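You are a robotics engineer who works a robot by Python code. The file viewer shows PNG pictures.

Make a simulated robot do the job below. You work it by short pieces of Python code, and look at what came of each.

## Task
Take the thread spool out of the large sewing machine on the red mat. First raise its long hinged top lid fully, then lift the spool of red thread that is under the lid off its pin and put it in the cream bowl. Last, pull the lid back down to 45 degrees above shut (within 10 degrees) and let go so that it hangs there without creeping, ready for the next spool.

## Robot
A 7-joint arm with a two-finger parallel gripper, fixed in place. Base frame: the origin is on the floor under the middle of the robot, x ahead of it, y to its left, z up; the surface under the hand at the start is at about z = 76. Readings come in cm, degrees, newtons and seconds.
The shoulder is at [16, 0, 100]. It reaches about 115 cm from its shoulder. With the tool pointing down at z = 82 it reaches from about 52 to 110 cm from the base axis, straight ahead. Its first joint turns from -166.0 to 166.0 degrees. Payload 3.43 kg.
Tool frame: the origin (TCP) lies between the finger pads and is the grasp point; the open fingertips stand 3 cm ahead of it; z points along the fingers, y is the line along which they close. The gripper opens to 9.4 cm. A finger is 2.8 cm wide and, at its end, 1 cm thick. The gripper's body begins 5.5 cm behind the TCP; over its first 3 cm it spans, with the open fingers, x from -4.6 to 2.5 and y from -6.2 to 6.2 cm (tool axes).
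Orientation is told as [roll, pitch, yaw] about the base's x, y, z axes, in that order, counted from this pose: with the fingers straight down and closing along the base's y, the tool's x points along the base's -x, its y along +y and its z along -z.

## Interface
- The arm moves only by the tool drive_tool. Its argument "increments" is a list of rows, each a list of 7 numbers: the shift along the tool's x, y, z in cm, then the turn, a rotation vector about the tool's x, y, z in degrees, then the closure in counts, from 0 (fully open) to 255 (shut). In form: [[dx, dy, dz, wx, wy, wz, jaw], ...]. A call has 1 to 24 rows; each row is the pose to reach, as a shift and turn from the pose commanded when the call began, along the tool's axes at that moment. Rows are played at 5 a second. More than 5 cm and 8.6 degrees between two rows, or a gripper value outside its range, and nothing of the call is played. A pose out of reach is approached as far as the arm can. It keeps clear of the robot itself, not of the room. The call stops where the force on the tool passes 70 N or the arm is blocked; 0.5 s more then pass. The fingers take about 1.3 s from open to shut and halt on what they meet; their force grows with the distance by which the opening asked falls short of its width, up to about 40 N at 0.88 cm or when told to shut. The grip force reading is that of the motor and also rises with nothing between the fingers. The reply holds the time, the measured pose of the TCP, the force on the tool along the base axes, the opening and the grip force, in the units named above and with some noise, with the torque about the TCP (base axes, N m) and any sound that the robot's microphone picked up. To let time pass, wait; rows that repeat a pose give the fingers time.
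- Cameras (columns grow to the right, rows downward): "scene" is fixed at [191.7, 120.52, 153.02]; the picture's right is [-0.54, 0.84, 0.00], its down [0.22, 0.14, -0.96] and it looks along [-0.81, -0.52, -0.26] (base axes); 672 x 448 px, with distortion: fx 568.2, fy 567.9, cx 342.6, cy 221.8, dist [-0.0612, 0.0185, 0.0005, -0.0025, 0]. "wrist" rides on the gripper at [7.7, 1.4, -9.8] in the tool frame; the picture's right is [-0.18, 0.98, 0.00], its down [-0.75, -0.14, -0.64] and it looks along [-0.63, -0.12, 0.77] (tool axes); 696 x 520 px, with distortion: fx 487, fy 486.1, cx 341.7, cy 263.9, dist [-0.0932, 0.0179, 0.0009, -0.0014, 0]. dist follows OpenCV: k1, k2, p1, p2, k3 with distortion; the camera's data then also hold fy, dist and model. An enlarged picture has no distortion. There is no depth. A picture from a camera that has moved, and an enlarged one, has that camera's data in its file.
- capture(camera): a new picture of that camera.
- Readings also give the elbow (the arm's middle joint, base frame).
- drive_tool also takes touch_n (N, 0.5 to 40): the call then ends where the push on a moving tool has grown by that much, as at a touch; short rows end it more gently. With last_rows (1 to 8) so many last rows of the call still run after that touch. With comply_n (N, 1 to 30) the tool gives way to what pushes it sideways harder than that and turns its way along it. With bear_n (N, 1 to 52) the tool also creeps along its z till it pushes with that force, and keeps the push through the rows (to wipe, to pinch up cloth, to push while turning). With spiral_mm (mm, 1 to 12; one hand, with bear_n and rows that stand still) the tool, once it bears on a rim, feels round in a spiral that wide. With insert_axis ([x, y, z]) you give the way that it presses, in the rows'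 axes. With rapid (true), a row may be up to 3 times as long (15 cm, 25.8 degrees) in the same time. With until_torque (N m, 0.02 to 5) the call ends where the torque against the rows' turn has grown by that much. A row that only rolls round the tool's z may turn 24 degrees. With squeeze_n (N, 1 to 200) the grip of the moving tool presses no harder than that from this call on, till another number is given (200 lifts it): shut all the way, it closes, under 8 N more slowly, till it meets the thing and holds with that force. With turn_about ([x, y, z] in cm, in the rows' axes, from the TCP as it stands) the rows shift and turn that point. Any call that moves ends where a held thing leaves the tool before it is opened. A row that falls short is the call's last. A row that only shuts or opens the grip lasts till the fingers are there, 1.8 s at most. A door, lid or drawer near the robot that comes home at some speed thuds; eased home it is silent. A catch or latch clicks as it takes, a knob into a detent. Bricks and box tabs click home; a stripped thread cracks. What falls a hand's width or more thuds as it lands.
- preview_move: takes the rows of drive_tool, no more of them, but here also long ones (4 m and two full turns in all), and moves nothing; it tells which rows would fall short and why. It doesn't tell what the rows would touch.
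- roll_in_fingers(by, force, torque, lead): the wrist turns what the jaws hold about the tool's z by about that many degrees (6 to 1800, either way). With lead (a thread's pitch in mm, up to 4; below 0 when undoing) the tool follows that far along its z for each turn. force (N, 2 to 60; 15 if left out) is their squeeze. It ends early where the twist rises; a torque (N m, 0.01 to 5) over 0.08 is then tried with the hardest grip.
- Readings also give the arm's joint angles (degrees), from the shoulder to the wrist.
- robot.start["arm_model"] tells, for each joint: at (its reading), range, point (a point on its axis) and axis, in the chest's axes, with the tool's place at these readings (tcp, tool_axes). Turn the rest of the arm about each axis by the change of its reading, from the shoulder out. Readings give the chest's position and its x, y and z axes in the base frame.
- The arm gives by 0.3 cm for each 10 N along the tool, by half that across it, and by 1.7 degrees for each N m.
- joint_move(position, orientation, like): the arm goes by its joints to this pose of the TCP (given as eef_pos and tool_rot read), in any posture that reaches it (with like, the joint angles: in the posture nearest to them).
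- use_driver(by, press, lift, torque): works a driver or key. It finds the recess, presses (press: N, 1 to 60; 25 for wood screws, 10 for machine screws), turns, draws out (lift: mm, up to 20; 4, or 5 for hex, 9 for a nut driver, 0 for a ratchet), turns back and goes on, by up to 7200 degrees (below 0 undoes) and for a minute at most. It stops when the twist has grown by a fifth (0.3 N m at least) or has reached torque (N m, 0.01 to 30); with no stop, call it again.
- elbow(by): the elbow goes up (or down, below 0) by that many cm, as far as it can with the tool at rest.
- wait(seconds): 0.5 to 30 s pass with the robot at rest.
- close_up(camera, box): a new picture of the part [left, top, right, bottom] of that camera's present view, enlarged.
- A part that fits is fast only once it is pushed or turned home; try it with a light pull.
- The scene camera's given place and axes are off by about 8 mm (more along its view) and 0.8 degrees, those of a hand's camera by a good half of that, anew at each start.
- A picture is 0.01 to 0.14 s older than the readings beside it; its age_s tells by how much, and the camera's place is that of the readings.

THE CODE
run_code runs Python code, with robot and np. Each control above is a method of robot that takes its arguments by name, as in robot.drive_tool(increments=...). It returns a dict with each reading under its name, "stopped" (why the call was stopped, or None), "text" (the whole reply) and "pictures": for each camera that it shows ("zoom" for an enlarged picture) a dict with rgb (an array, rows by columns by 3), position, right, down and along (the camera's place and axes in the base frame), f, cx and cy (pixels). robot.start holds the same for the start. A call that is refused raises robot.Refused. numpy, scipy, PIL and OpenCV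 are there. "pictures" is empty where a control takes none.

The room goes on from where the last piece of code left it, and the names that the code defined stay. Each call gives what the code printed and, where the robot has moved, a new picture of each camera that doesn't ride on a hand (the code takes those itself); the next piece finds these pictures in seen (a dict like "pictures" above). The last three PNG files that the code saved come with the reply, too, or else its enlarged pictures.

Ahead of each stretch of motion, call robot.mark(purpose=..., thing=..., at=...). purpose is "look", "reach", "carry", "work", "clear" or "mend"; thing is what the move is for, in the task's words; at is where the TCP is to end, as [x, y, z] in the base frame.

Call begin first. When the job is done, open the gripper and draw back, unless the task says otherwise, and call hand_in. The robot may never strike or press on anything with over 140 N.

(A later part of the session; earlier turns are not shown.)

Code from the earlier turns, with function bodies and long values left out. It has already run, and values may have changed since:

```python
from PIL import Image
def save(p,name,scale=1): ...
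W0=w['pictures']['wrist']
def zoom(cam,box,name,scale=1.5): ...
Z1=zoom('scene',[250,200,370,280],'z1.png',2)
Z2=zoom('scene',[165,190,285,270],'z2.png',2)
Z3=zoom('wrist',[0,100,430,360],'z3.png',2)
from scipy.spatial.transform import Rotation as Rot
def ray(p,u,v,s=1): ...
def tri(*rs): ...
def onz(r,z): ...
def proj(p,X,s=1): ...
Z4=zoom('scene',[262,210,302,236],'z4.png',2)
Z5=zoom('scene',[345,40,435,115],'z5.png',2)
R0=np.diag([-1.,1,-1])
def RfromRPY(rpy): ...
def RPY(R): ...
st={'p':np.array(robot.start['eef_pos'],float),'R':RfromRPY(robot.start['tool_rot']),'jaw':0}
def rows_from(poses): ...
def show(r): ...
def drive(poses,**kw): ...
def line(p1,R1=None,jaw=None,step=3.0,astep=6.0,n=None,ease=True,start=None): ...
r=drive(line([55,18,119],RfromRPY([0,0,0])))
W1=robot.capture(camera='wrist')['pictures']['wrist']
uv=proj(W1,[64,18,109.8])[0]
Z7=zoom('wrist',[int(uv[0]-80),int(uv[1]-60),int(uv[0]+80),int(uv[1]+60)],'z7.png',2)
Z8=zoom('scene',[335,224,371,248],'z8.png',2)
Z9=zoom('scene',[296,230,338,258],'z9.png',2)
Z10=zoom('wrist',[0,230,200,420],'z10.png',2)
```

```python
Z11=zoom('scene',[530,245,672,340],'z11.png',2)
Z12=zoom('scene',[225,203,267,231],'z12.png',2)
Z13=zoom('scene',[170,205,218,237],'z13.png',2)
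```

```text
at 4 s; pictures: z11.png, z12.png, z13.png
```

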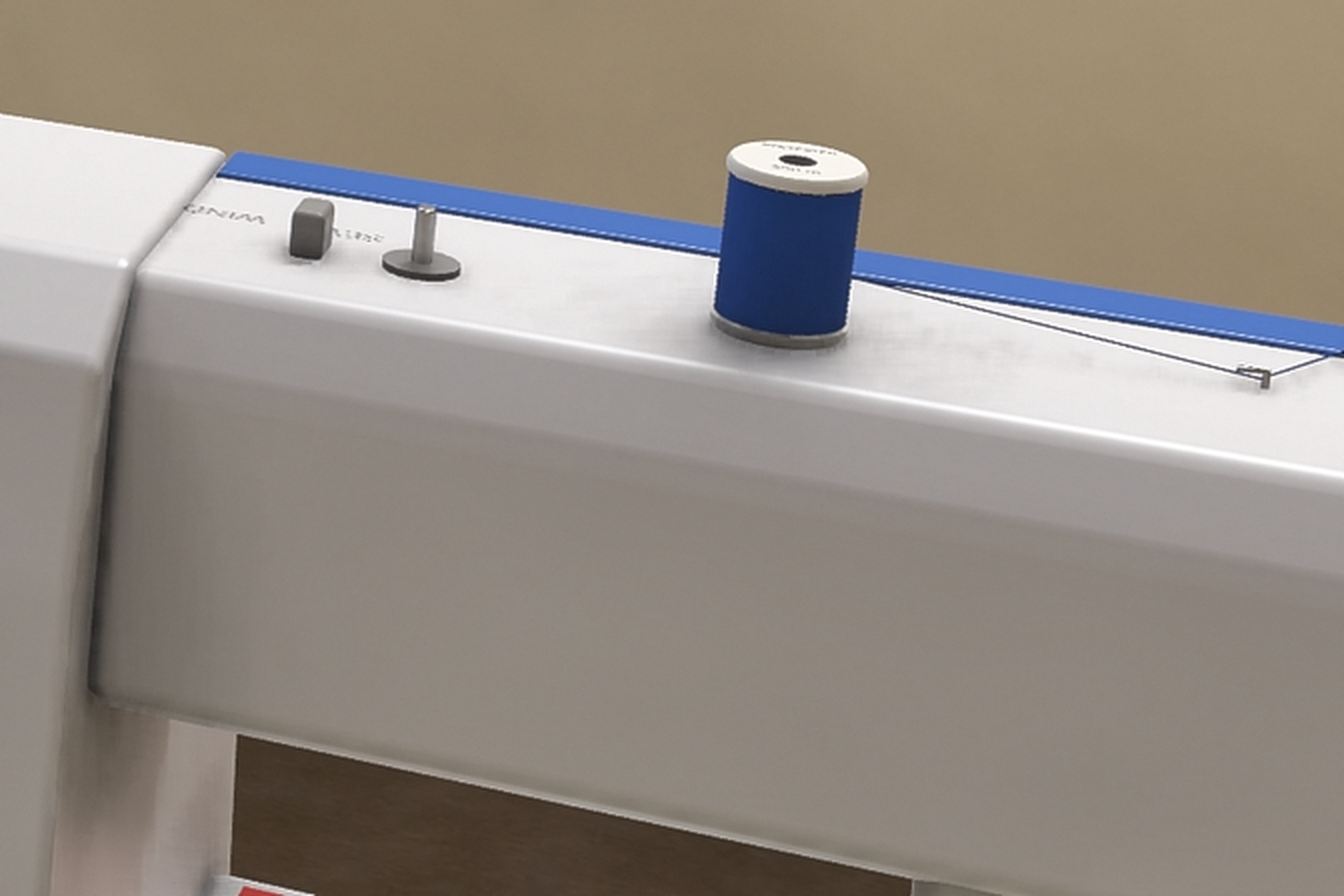

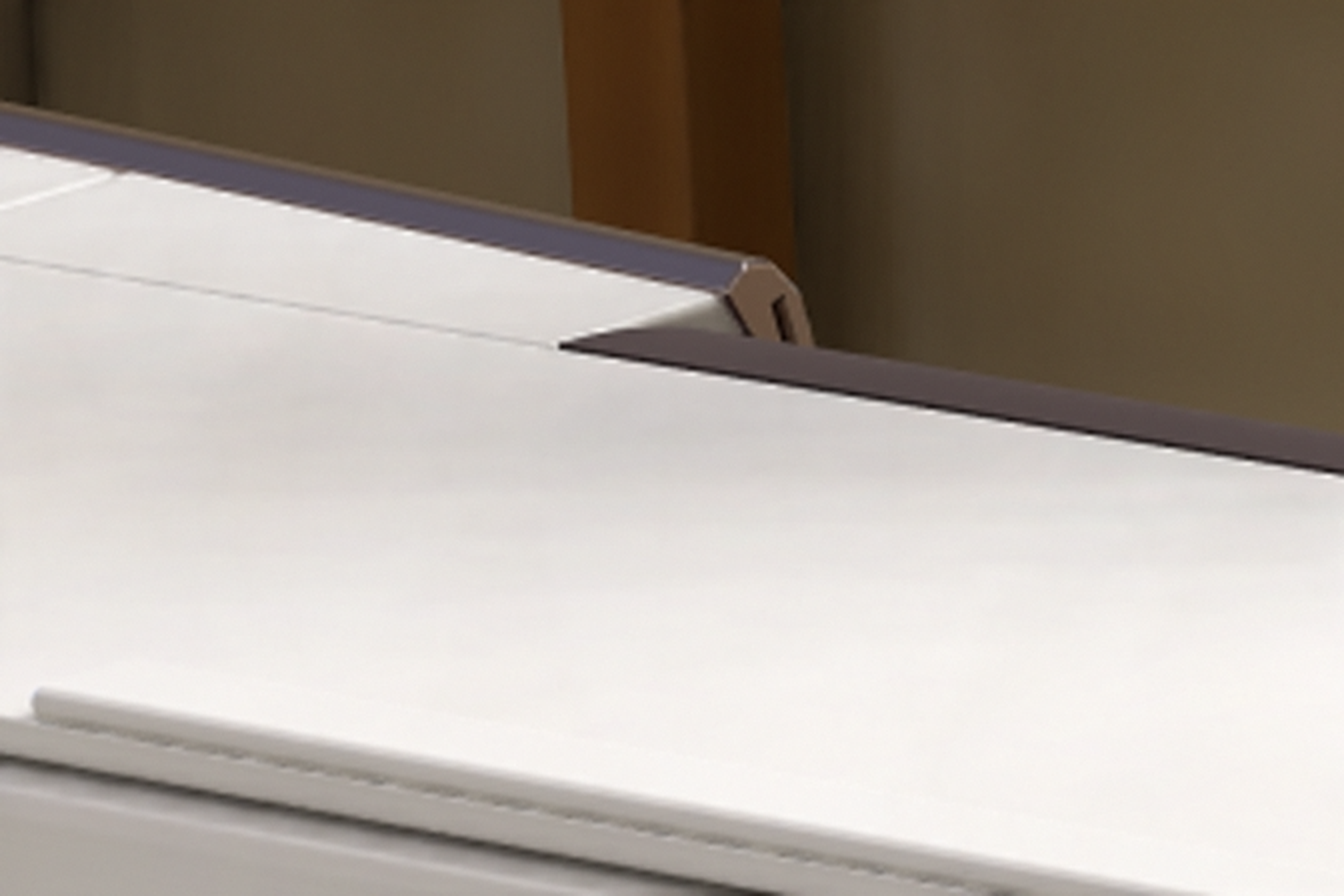

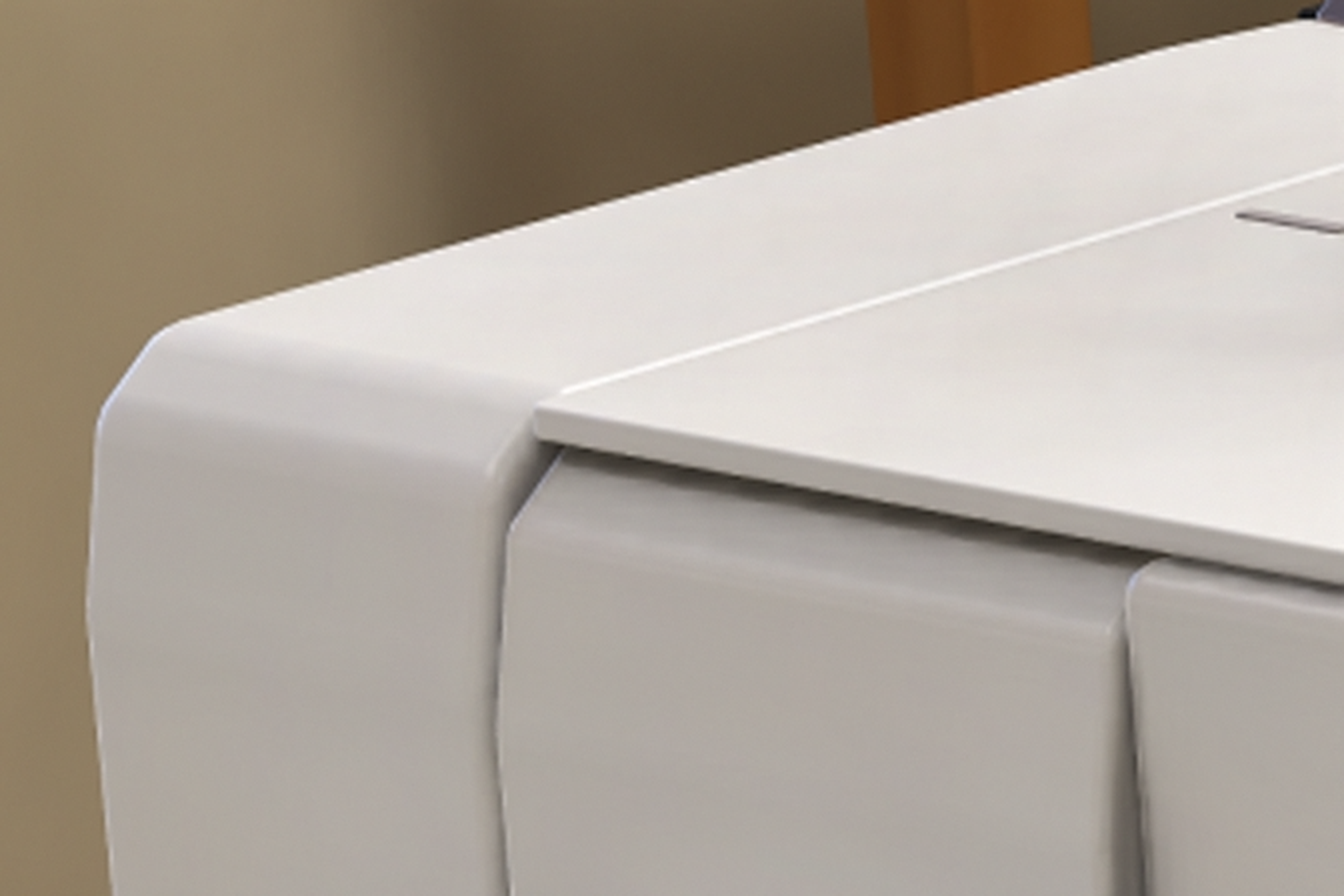

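```python
Za=robot.close_up(camera='wrist',box=[370,255,450,315])['pictures']['zoom']
Zb=robot.close_up(camera='wrist',box=[30,280,110,340])['pictures']['zoom']
def enh(p,name,g=0.6,s=2):
    a=(255*(p['rgb']/255.)**g).astype(np.uint8)
    Image.fromarray(a).resize((a.shape[1]*s,a.shape[0]*s),Image.LANCZOS).save(name)
enh(Za,'za.png',0.7);enh(Zb,'zb.png',0.7)
Zc=robot.close_up(camera='scene',box=[350,228,368,244])['pictures']['zoom']
enh(Zc,'zc.png',0.8)
```

```text
at 4 s; pictures: za.png, zb.png, zc.png
```

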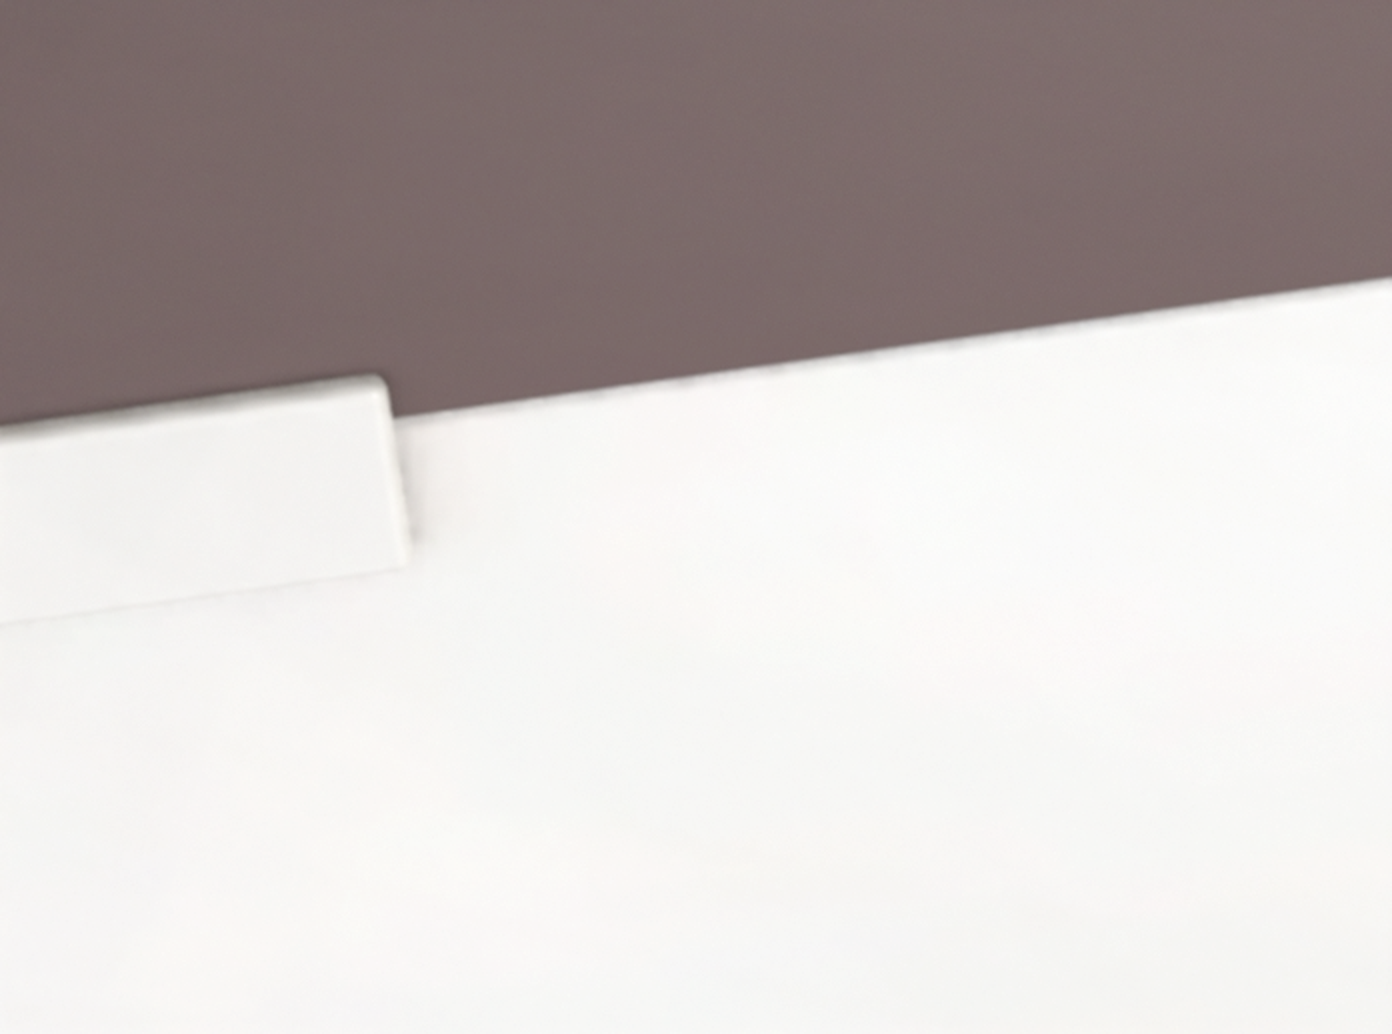

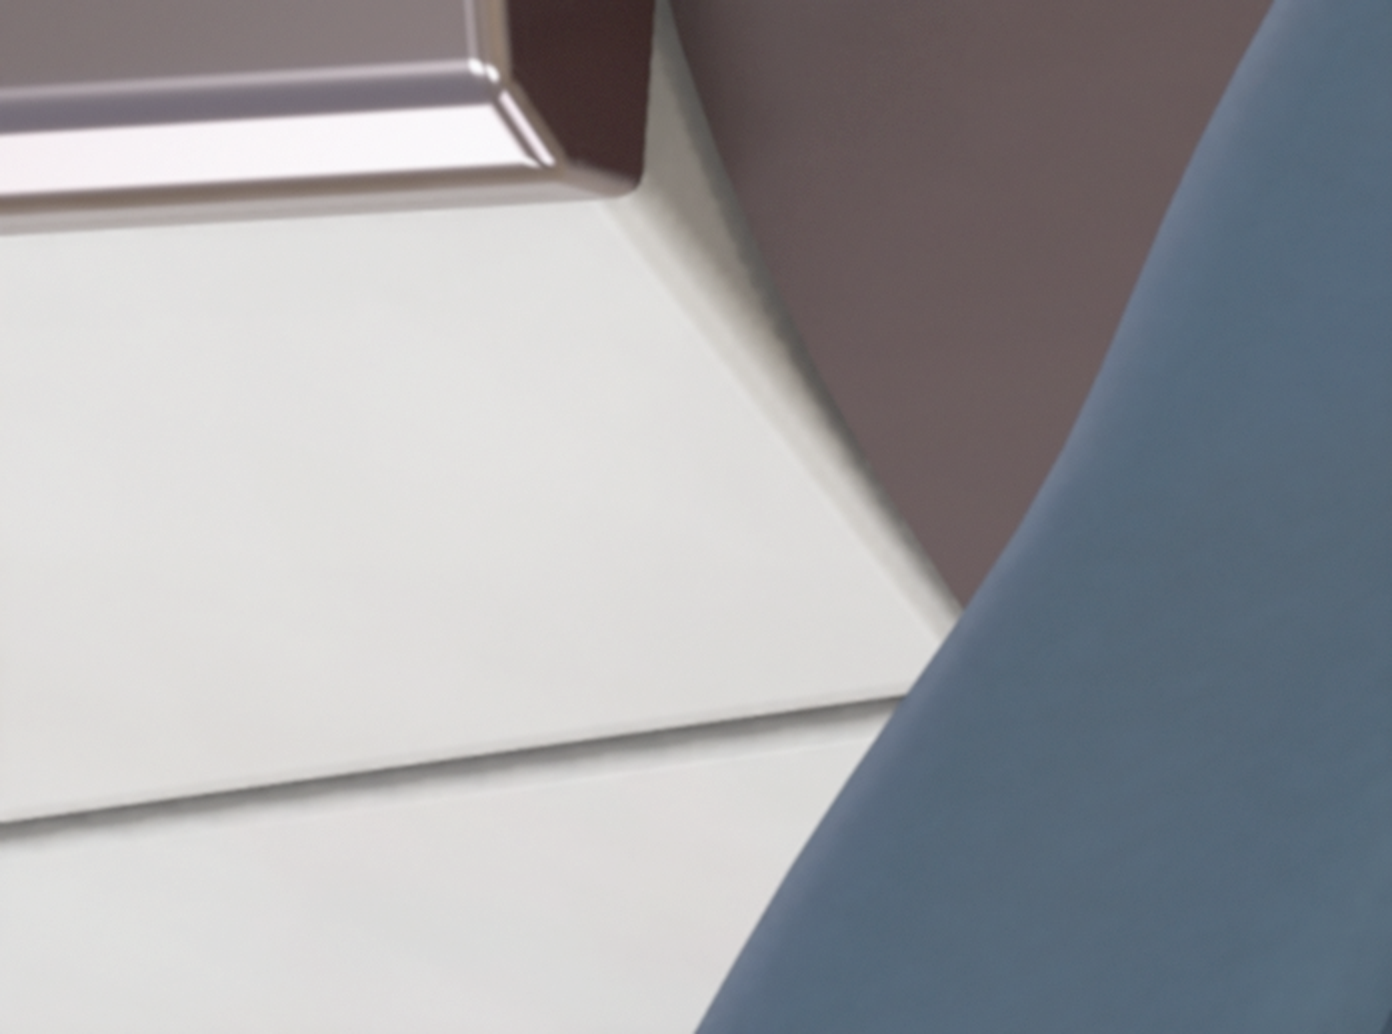

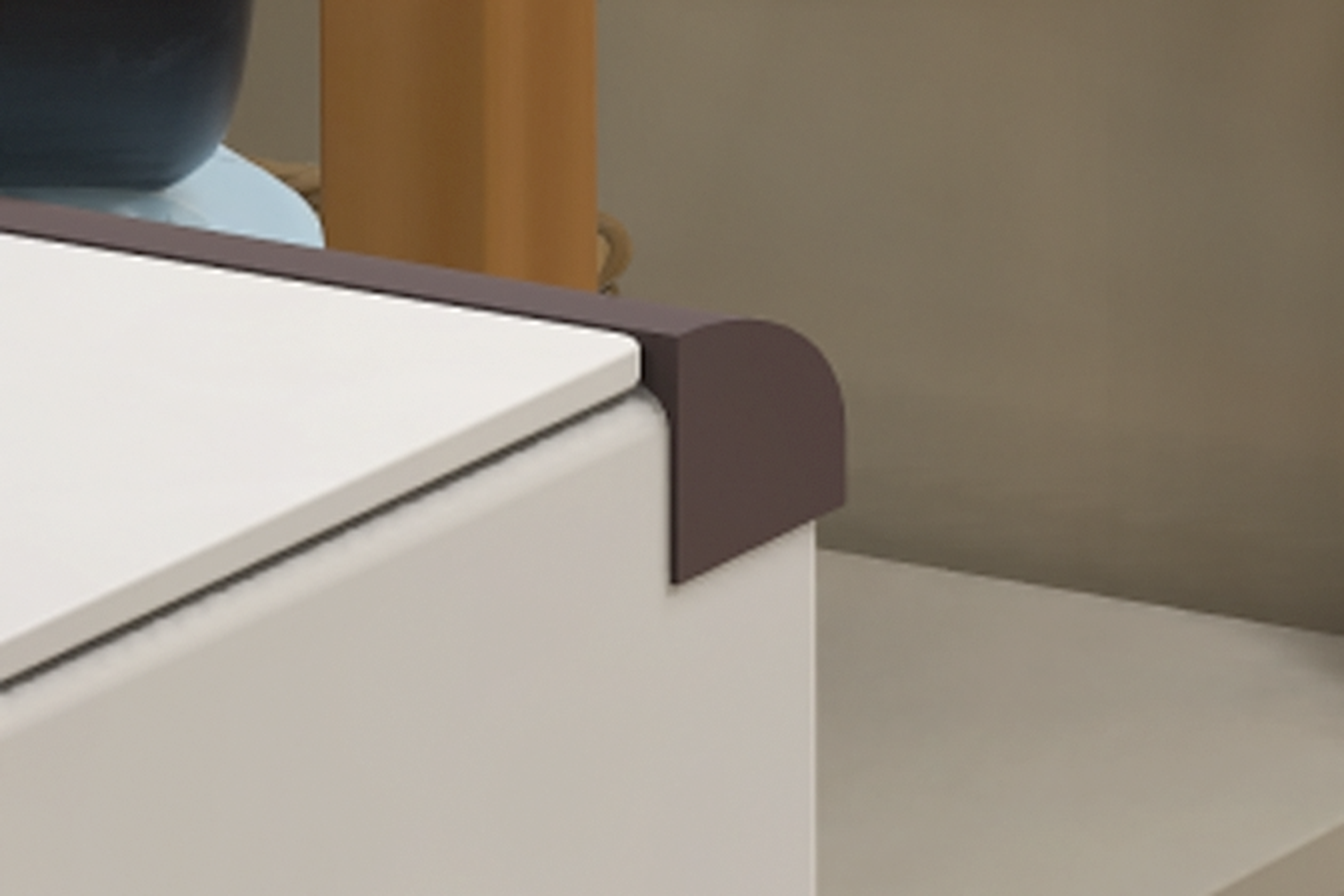

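```python
from scipy.optimize import least_squares
pose0=(np.array([43.09,41.35,145.09]),RfromRPY([0,0,0.1]))
pose1=(np.array(r['eef_pos']),RfromRPY(r['tool_rot']))
# nominal wrist mount in tool frame
def camR(p): return np.stack([p['right'],p['down'],p['along']],1)
Mr=pose0[1].T@camR(W0); Mp=pose0[1].T@(W0['position']-pose0[0]); print(Mp,pose1[1].T@(W1['position']-pose1[0]))
def iswrist(p): return abs(p['position'][0]-191.7)>1
def toolpose(p):
    R=camR(p)@Mr.T; return p['position']-R@Mp,R
def corr(p,x):
    q=dict(p);C=camR(p)
    k=0 if iswrist(p) else 6
    C2=C@Rot.from_rotvec(x[k:k+3],degrees=True).as_matrix()
    q['position']=p['position']+C@x[k+3:k+6];q['right'],q['down'],q['along']=C2.T
    return q
obs={'slot a':[(Z3,36,699),(Z10,156,765),(Z2,553,253)],'slot b':[(Z3,72,695),(Z10,272,751),(Z2,597,260)],
'tab f-':[(Z7,67,698),(Z4,467,307)],'tab f+':[(Z7,839,592),(Z4,864,371)],'tab b+':[(Z7,850,677),(Z4,817,388)],'tab b-':[(Z7,95,782),(Z4,418,325)],
'st1':[(Z3,445,139),(W1,445,89)],'st2':[(Z3,480,210),(W1,471,171)],'st3':[(Z3,345,235),(W1,327,202)],
'np':[(Z3,1070,128),(W1,1130,86)],'bob':[(Z3,891,206),(W1,912,168)],'l1':[(Z3,902,296),(W1,1070,249)],'l2':[(Z3,942,289),(W1,1121,240)],'start':[(Z3,683,356),(W1,810,318)],
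'brown rear+':[(Z3,1279,428),(Z8,859,337)],'brown low+':[(Z3,1266,324),(Z8,1028,503)],'brown rear-':[(Z3,179,602),(Z12,558,344)],
'hinge f+':[(Z3,1083,719),(Z9,280,250)],'hinge b+':[(Z3,1087,738),(Z9,198,283)],'lid b-':[(Z3,162,862),(Z13,535,408)]}
# finger points: (picture,u,v,sx,sy,gap,toolpose or None)
fob=[(W1,374,392,1,-1,9.4,None),(W1,433,522,-1,-1,9.4,None),(W1,999,288,1,1,9.4,None),(W1,996,440,-1,1,9.4,None),
(Z5,467,798,-1,-1,9.4,pose0),(Z5,519,794,1,-1,9.4,pose0),(Z5,809,807,-1,1,9.4,pose0)]
def angres(q,u,v,X):
    o,d=ray(q,u,v,2);e=X-o;e/=np.linalg.norm(e)
    return np.array([(e-d)@q['right'],(e-d)@q['down']])
def BA(verbose=True):
    names=list(obs)
    X0=np.concatenate([tri(*[ray(*a,2) for a in obs[n]])[0] for n in names])
    def f(x):
        res=[x[0:3]/0.35,x[3:6]/0.35,x[6:9]/0.6,x[9:12]/np.array([0.6,0.6,1.2]),[(x[12]-1.35)/0.1,(x[13]-3.0)/0.05]]
        for i,n in enumerate(names):
            X=x[14+3*i:17+3*i]
            for p,u,v in obs[n]: res.append(angres(corr(p,x),u,v,X)/(0.0015 if iswrist(p) else 0.0004))
        for p,u,v,sx,sy,g,tp in fob:
            P,R=tp if tp else toolpose(p)
            res.append(angres(corr(p,x),u,v,P+R@np.array([sx*x[12],sy*g/2,x[13]]))/(0.004 if iswrist(p) else 0.0006))
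        return np.concatenate(res)
    s=least_squares(f,np.concatenate([np.zeros(12),[1.35,3.0],X0]))
    cov=np.linalg.inv(s.jac.T@s.jac);sd=np.sqrt(np.diag(cov))
    print('cost',s.cost,'cal',s.x[:14])
    P={n:s.x[14+3*i:17+3*i] for i,n in enumerate(names)}
    if verbose:
        for i,n in enumerate(names): print(n,P[n],sd[14+3*i:17+3*i])
    return s.x[:14],P
cal,P=BA()
```

```text
[ 7.57  1.47 -9.84] [ 7.51  1.36 -9.82]
cost 6.74405052992883 cal [-0.15  0.21 -0.09 -0.21 -0.6  -0.32  0.1  -0.37  0.81 -0.11  0.09 -0.65  1.34  3.  ]
slot a [ 67.88  -7.87 109.61] [0.16 0.17 0.18]
slot b [ 67.85  -6.21 109.63] [0.15 0.17 0.18]
tab f- [ 64.12  13.88 109.66] [0.14 0.07 0.16]
tab f+ [ 64.11  18.79 109.67] [0.15 0.05 0.16]
tab b+ [ 64.83  18.78 109.66] [0.15 0.05 0.16]
tab b- [ 64.89  13.88 109.66] [0.15 0.07 0.16]
st1 [56.24  7.48 86.9 ] [0.2  0.22 0.68]
st2 [59.87  7.42 86.69] [0.26 0.23 0.72]
st3 [59.68  0.91 87.43] [0.35 0.47 1.02]
np [61.17 35.93 86.44] [0.18 0.14 0.31]
bob [63.55 26.59 85.84] [0.2  0.11 0.38]
l1 [61.64 29.21 99.66] [0.15 0.1  0.23]
l2 [61.61 30.87 99.63] [0.14 0.1  0.22]
start [ 61.44  20.52 101.98] [0.17 0.06 0.29]
brown rear+ [ 64.15  43.36 109.54] [0.16 0.09 0.16]
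brown low+ [ 61.28  43.42 107.23] [0.15 0.09 0.17]
brown rear- [ 64.3    0.73 109.58] [0.16 0.17 0.19]
hinge f+ [ 76.52  33.81 109.86] [0.18 0.1  0.17]
hinge b+ [ 77.64  33.75 109.84] [0.19 0.11 0.18]
lid b- [ 77.83  -8.57 109.58] [0.2  0.21 0.2 ]
at 4 s; pictures: none, as the robot has not moved
```

```python
Rl=RfromRPY([-20,0,0])
tipL=np.array([0,4.7,3.0])
E=np.array([66.2,43.9,110.6])
T=E-Rl@tipL;print(T)
robot.mark(purpose='reach',thing='top lid of the sewing machine',at=list(np.round(np.array([66.2,43.0,109.25])-Rl@tipL,1)))
def bez(ctrl,R1=None,jaw=None,n=10,start=None):
    p0,Ra,j0=start if start else (st['p'],st['R'],st['jaw'])
    R1=Ra if R1 is None else R1;jaw=j0 if jaw is None else jaw
    rv=Rot.from_matrix(Ra.T@R1).as_rotvec();out=[]
    for i in range(1,n+1):
        t=i/n;s=0.3*t+0.7*(3*t*t-2*t**3)
        c=[np.array(p0,float)]+[np.array(a,float) for a in ctrl]
        while len(c)>1: c=[a+(b-a)*s for a,b in zip(c[:-1],c[1:])]
        out.append((c[0],Ra@Rot.from_rotvec(rv*s).as_matrix(),j0+(jaw-j0)*t))
    return out
r=drive(bez([[65,39,120],T],Rl,n=11))
pose2=(np.array(r['eef_pos']),RfromRPY(r['tool_rot']))
W2=robot.capture(camera='wrist')['pictures']['wrist'];save(W2,'w2.png',2)
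def zoomat(cam,X,hw,name,p=None):
    p=p or (robot.capture(camera=cam)['pictures'][cam])
    u,v=proj(corr(p,cal),X)[0];H,Wd=p['rgb'].shape[:2];hh=hw*H/Wd
    u=min(max(u,hw),Wd-hw);v=min(max(v,hh),H-hh)
    return zoom(cam,[int(u-hw),int(v-hh),int(u+hw),int(v+hh)],name,2)
Z14=zoomat('wrist',[65.5,43.3,109.8],90,'z14.png')
Z15=zoomat('scene',[66,43.3,110],24,'z15.png')
```

```text
[ 66.2   40.51 115.03]
clock: 6.2
eef_pos: [66.25, 40.55, 115.15]
tool_rot: [-19.8, 0.1, -0.3]
contact_force: [-0.3, 0.3, -0.3]
moment: [0.01, 0.01, 0.03]
finger_gap: 9.4
grip_force: 0.2
joint angles: [-51.2, 26.1, -11.5, 80.6, -9.9, 86.9, 42.3]
elbow: [32.86, 19.29, 142.98]
joints allow a turn about the tool's z of: [180.0, -230.0]
chest position: [16.15, 0.05, 99.68]
chest axes: [[1.0, -0.0001, -0.0006], [0.0001, 1.0, -0.0001], [0.0006, 0.0001, 1.0]]
at 6 s; pictures: scene, w2.png, z14.png, z15.png
```

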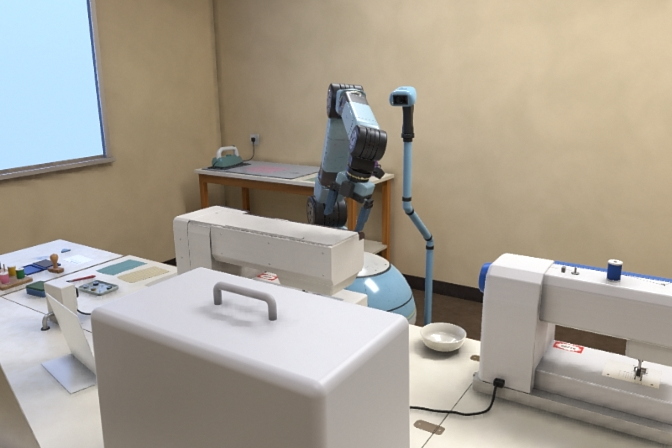

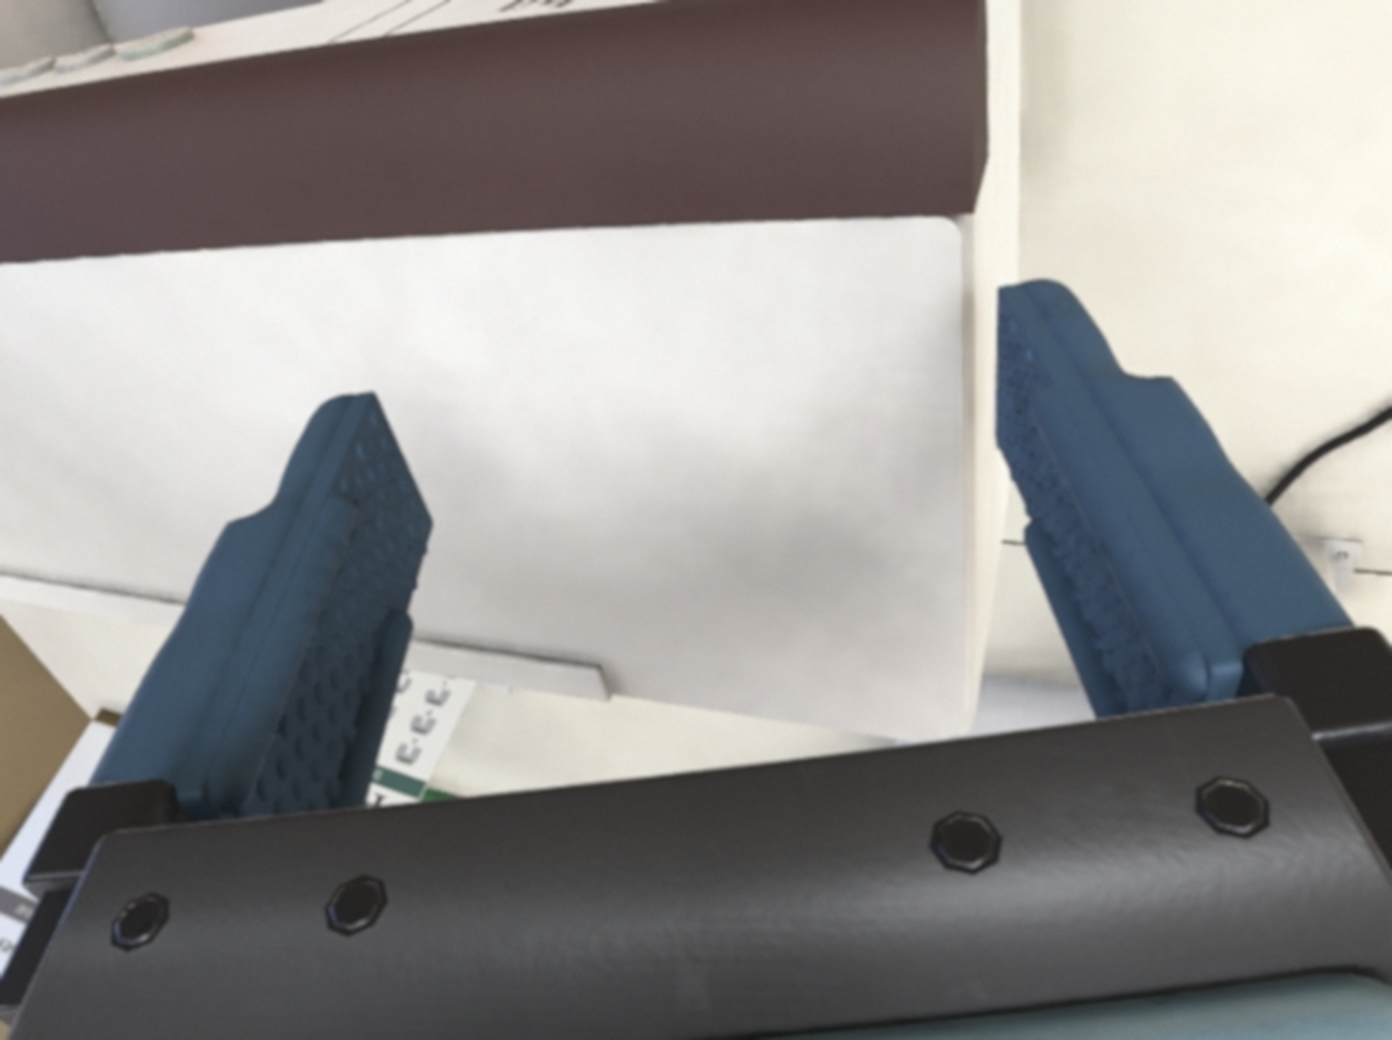

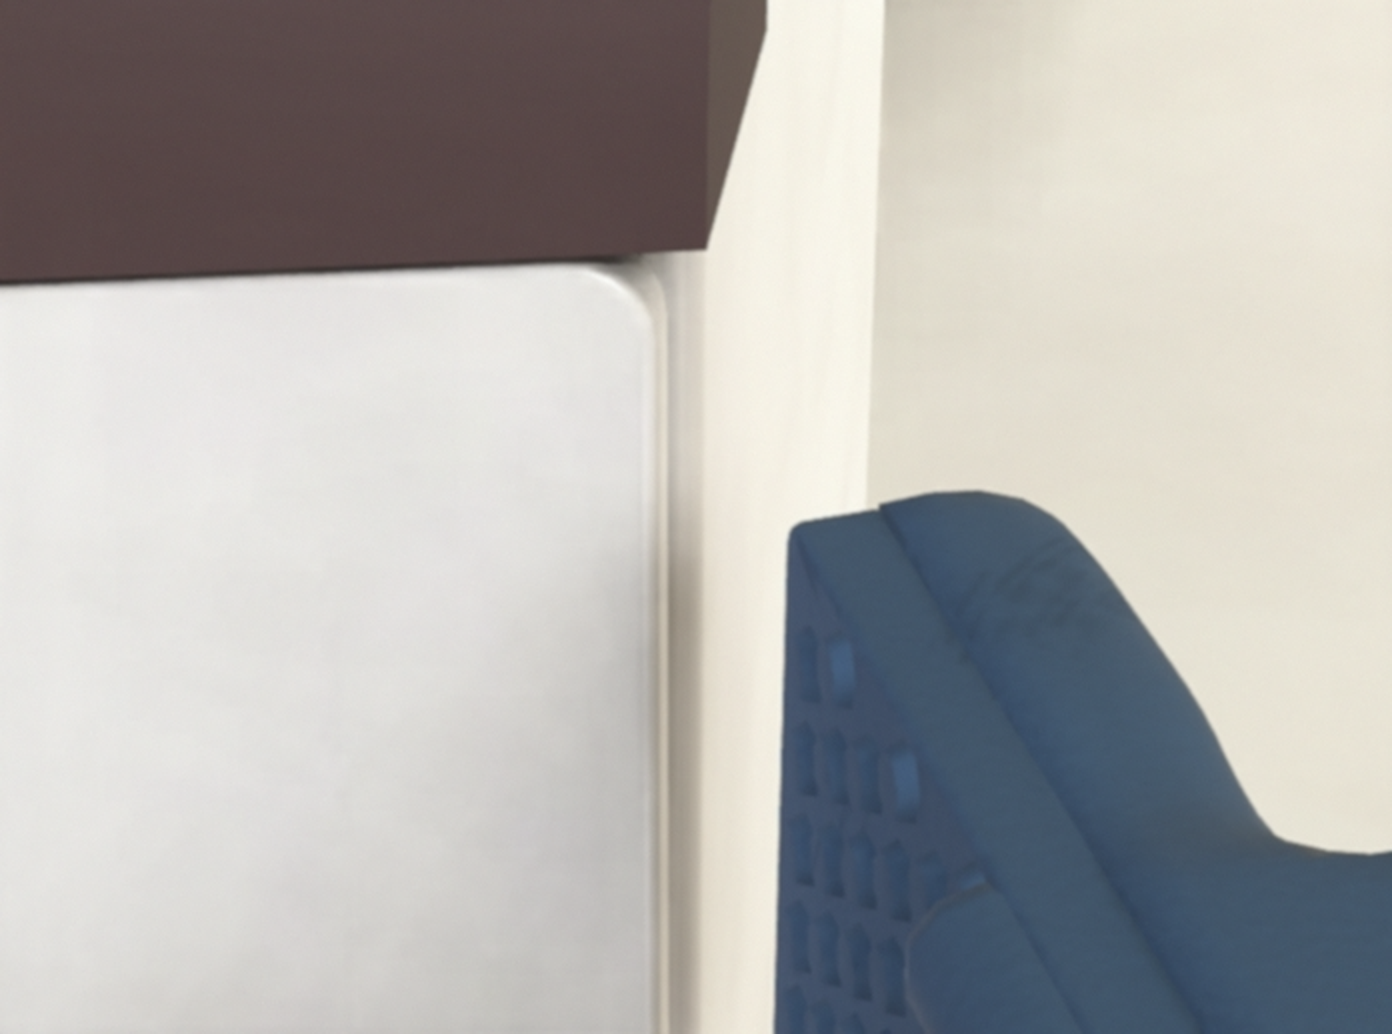

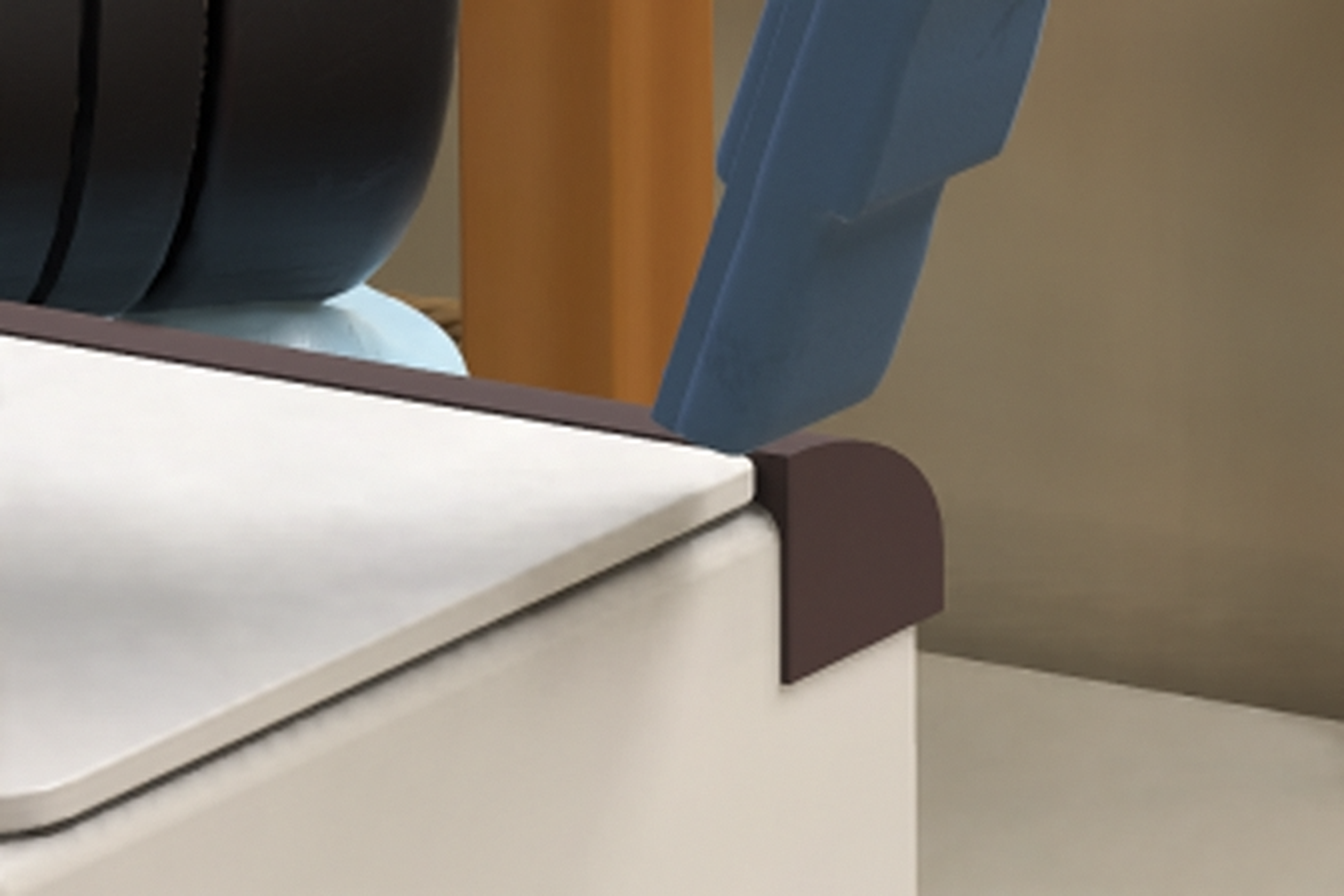

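```python
obs['brown rear+']+= [(Z14,706,248),(Z15,789,456)]
obs['brown rear low+']=[(Z14,766,30),(Z15,789,685)]
obs['hinge f+'].append((W2,599,669));obs['hinge b+'].append((W2,609,699))
fob+=[(Z15,650,419,-1,1,9.4,pose2),(Z14,790,526,1,1,9.4,None)]
cal,P=BA()
zt=P['brown rear+'][2]-0.04
print('lid edge wrist',[onz(ray(corr(Z14,cal),u,v,2),zt) for u,v in [(655,340),(655,1000),(300,277),(705,600)]])
def ony(r,y):
    o,d=r; return o+d*(y-o[1])/d[1]
ye=onz(ray(corr(Z14,cal),655,600,2),zt)[1]
print('lid edge scene',[ony(ray(corr(Z15,cal),u,v,2),ye) for u,v in [(600,540),(600,570),(600,580),(200,722),(200,754),(200,764)]])
print('finger',[pose2[0]+pose2[1]@np.array([s*cal[12],4.7,3]) for s in (1,-1)])
```

```text
cost 13.805587138214669 cal [-0.2   0.22  0.01 -0.23 -0.6  -0.48  0.25 -0.35  0.85 -0.24  0.62 -1.    1.36  2.99]
slot a [ 67.91  -8.05 109.57] [0.1  0.14 0.12]
slot b [ 67.89  -6.39 109.6 ] [0.1  0.13 0.11]
tab f- [ 64.22  13.82 109.6 ] [0.09 0.06 0.1 ]
tab f+ [ 64.23  18.78 109.6 ] [0.09 0.05 0.1 ]
tab b+ [ 64.96  18.77 109.6 ] [0.1  0.05 0.1 ]
tab b- [ 64.99  13.82 109.6 ] [0.09 0.06 0.1 ]
st1 [56.2   7.49 86.93] [0.18 0.21 0.65]
st2 [59.83  7.42 86.72] [0.24 0.23 0.69]
st3 [59.64  0.89 87.42] [0.33 0.46 0.98]
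np [61.15 35.97 86.57] [0.15 0.12 0.29]
bob [63.53 26.63 85.95] [0.17 0.09 0.36]
l1 [61.6  29.23 99.78] [0.13 0.08 0.21]
l2 [61.58 30.89 99.75] [0.13 0.09 0.2 ]
start [ 61.4   20.53 102.08] [0.15 0.06 0.26]
brown rear+ [ 64.37  43.38 109.46] [0.05 0.04 0.08]
brown low+ [ 61.4   43.43 107.12] [0.1  0.08 0.1 ]
brown rear- [ 64.32   0.57 109.51] [0.12 0.14 0.13]
hinge f+ [ 76.6   33.76 109.69] [0.08 0.06 0.08]
hinge b+ [ 77.8   33.74 109.7 ] [0.09 0.06 0.08]
lid b- [ 77.88  -8.76 109.52] [0.14 0.18 0.13]
brown rear low+ [ 64.39  43.37 107.12] [0.06 0.04 0.1 ]
lid edge wrist [array([ 64.79,  43.16, 109.42]), array([ 68.13,  43.15, 109.42]), array([ 64.46,  41.69, 109.42]), array([ 66.01,  43.37, 109.42])]
lid edge scene [array([ 67.45,  43.16, 109.35]), array([ 67.46,  43.16, 109.05]), array([ 67.46,  43.16, 108.95]), array([ 74.56,  43.16, 109.4 ]), array([ 74.57,  43.16, 109.09]), array([ 74.57,  43.16, 109.  ])]
finger [array([ 64.9 ,  43.96, 110.74]), array([ 67.62,  43.95, 110.73])]
at 6 s; pictures: none, as the robot has not moved
```

```python
print('finger by scene',ony(ray(corr(Z15,cal),650,419,2),43.95))
def tip(r,t=tipL): return np.array(r['eef_pos'])+RfromRPY(r['tool_rot'])@t
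r=drive(line(np.array([66.2,43.65,109.12])-Rl@tipL,n=4))
print('tip',tip(r))
dz=np.clip(109.15-tip(r)[2],-0.15,0.15)*0.7
r=drive(line(st['p']+[0,-0.9,dz],n=9,ease=False),touch_n=5)
print('tip',tip(r))
Z16=zoomat('wrist',[65.5,43.3,109.5],70,'z16.png')
Z17=zoomat('scene',[66.5,43.3,109.5],16,'z17.png')
```

```text
finger by scene [ 67.79  43.95 110.76]
clock: 7.2
eef_pos: [66.26, 40.31, 113.75]
tool_rot: [-19.8, 0.0, -0.3]
contact_force: [0.0, 0.4, 0.3]
moment: [0.0, 0.01, 0.02]
finger_gap: 9.4
grip_force: 0.0
joint angles: [-51.1, 26.2, -11.5, 82.4, -9.9, 84.9, 42.6]
elbow: [33.11, 19.46, 142.46]
joints allow a turn about the tool's z of: [180.0, -230.0]
chest position: [16.15, 0.06, 99.68]
chest axes: [[1.0, -0.0001, -0.0006], [0.0001, 1.0, -0.0001], [0.0006, 0.0001, 1.0]]
tip [ 66.28  43.72 109.34]
clock: 9.1
eef_pos: [66.12, 39.88, 113.62]
tool_rot: [-19.3, 0.0, -0.1]
contact_force: [-0.8, 1.8, -1.0]
moment: [0.06, 0.0, -0.01]
finger_gap: 9.4
grip_force: 0.1
joint angles: [-50.9, 25.7, -11.4, 83.1, -9.8, 84.3, 42.3]
elbow: [32.84, 19.33, 143.05]
joints allow a turn about the tool's z of: [190.0, -230.0]
chest position: [16.15, 0.06, 99.68]
chest axes: [[1.0, -0.0001, -0.0006], [0.0001, 1.0, -0.0001], [0.0006, 0.0001, 1.0]]
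stopped in row 7: the force on the tool changed by as much as was asked; the commanded pose now lies on the row's line, as far along as the tool got
tip [ 66.13  43.32 109.24]
at 9 s; pictures: scene, z16.png, z17.png
```

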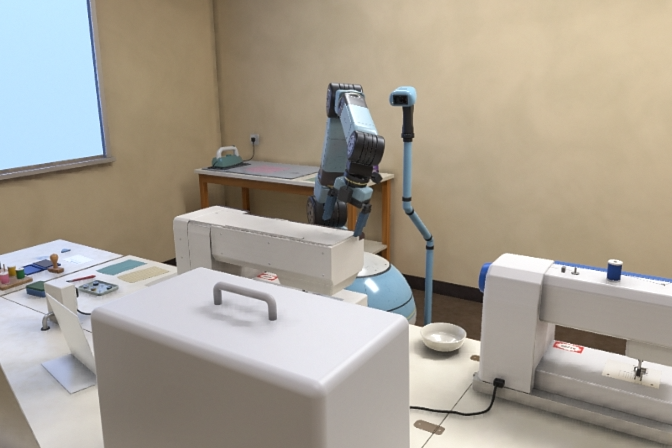

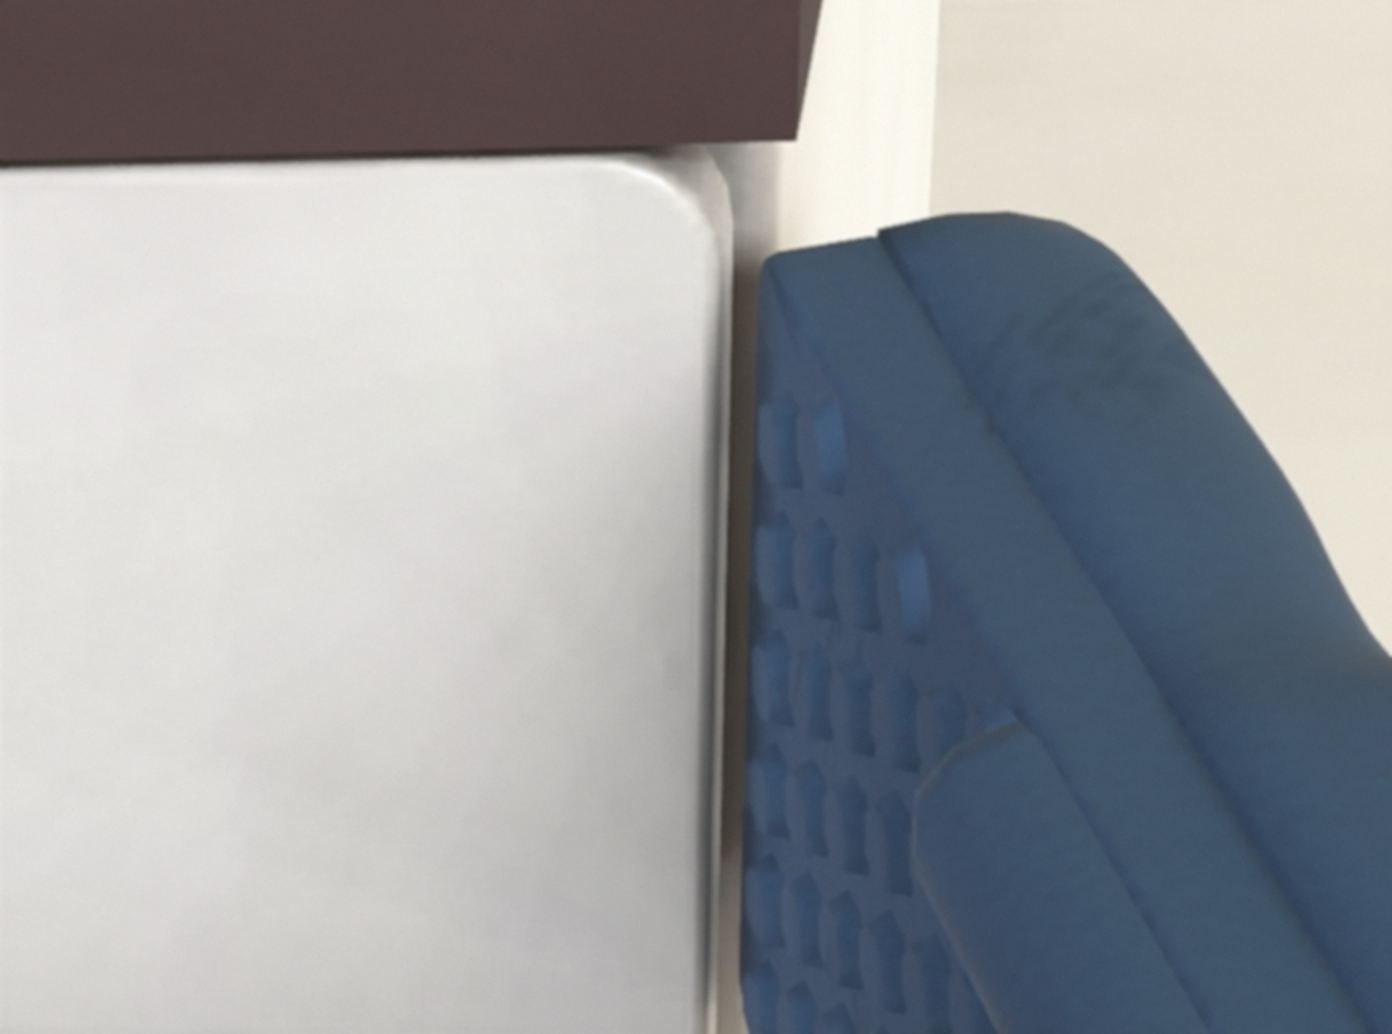

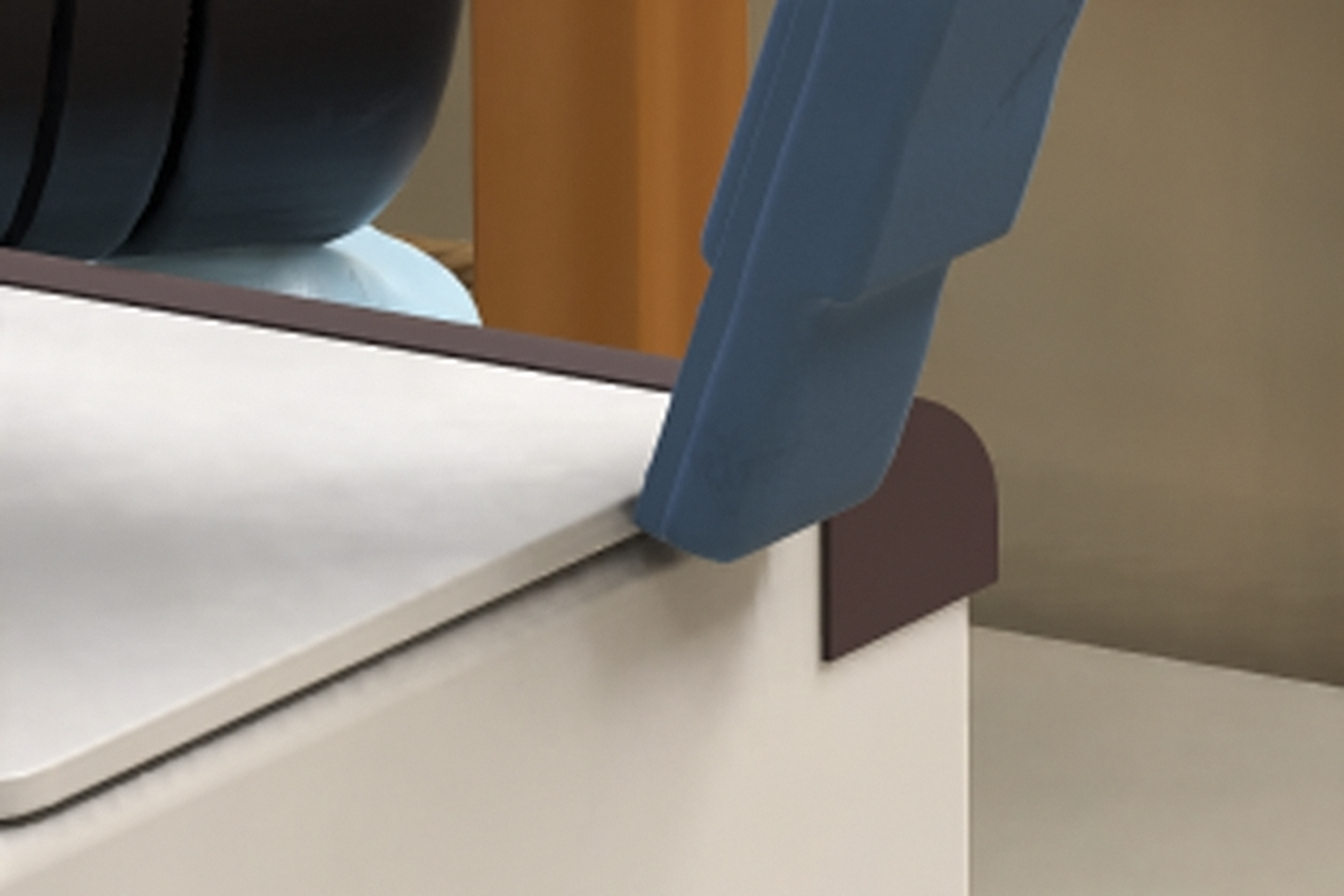

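```python
st['R']=Rl; st['p']=np.array([66.2,39.88,113.5])
H=np.array([77.4,0,109.25])
def arcpt(p,deg):
    return H+Rot.from_euler('y',deg,degrees=True).apply(p-H)
C0=np.array([64.9,43.3,109.2])   # finger's front corner on the lid's end face
robot.mark(purpose='work',thing='top lid of the sewing machine',at=list(np.round(st['p']+arcpt(C0,100)-C0,1)))
p=st['p'].copy()
r=drive([(p+[0,0.0,-0.1],Rl,0),(p+[0,-0.18,-0.15],Rl,0),(p+[0,-0.36,-0.18],Rl,0)])
print('tip',tip(r))
pb=st['p'].copy()
if r['contact_force'][1]>7:
    r=drive([(pb+arcpt(C0,a)-C0,Rl,0) for a in (0.7,1.8,3.2,5,7)])
    print('tip',tip(r))
Z16=zoomat('wrist',tip(r),90,'z16.png')
Z17=zoomat('scene',tip(r),24,'z17.png')
```

```text
clock: 9.8
eef_pos: [66.27, 39.93, 113.46]
tool_rot: [-19.5, 0.1, -0.1]
contact_force: [2.9, 11.9, 0.3]
moment: [0.49, -0.09, -0.06]
finger_gap: 9.4
grip_force: 0.3
joint angles: [-50.9, 25.9, -11.4, 83.2, -9.9, 84.2, 42.2]
elbow: [32.69, 19.34, 142.77]
joints allow a turn about the tool's z of: [190.0, -230.0]
chest position: [16.16, 0.09, 99.68]
chest axes: [[1.0, -0.0001, -0.0007], [0.0001, 1.0, -0.0005], [0.0007, 0.0005, 1.0]]
tip [ 66.27  43.36 109.06]
clock: 11.2
eef_pos: [66.21, 39.94, 114.76]
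tool_rot: [-19.4, 0.3, -0.1]
contact_force: [0.6, 9.7, -3.3]
moment: [0.3, 0.01, 0.08]
finger_gap: 9.4
grip_force: 0.2
joint angles: [-50.7, 25.5, -11.3, 81.9, -9.8, 85.9, 41.7]
elbow: [32.54, 18.93, 142.81]
joints allow a turn about the tool's z of: [190.0, -230.0]
chest position: [16.16, 0.09, 99.68]
chest axes: [[1.0, 0.0, -0.0007], [0.0, 1.0, -0.0004], [0.0007, 0.0004, 1.0]]
tip [ 66.19  43.38 110.37]
at 11 s; pictures: scene, z16.png, z17.png
```

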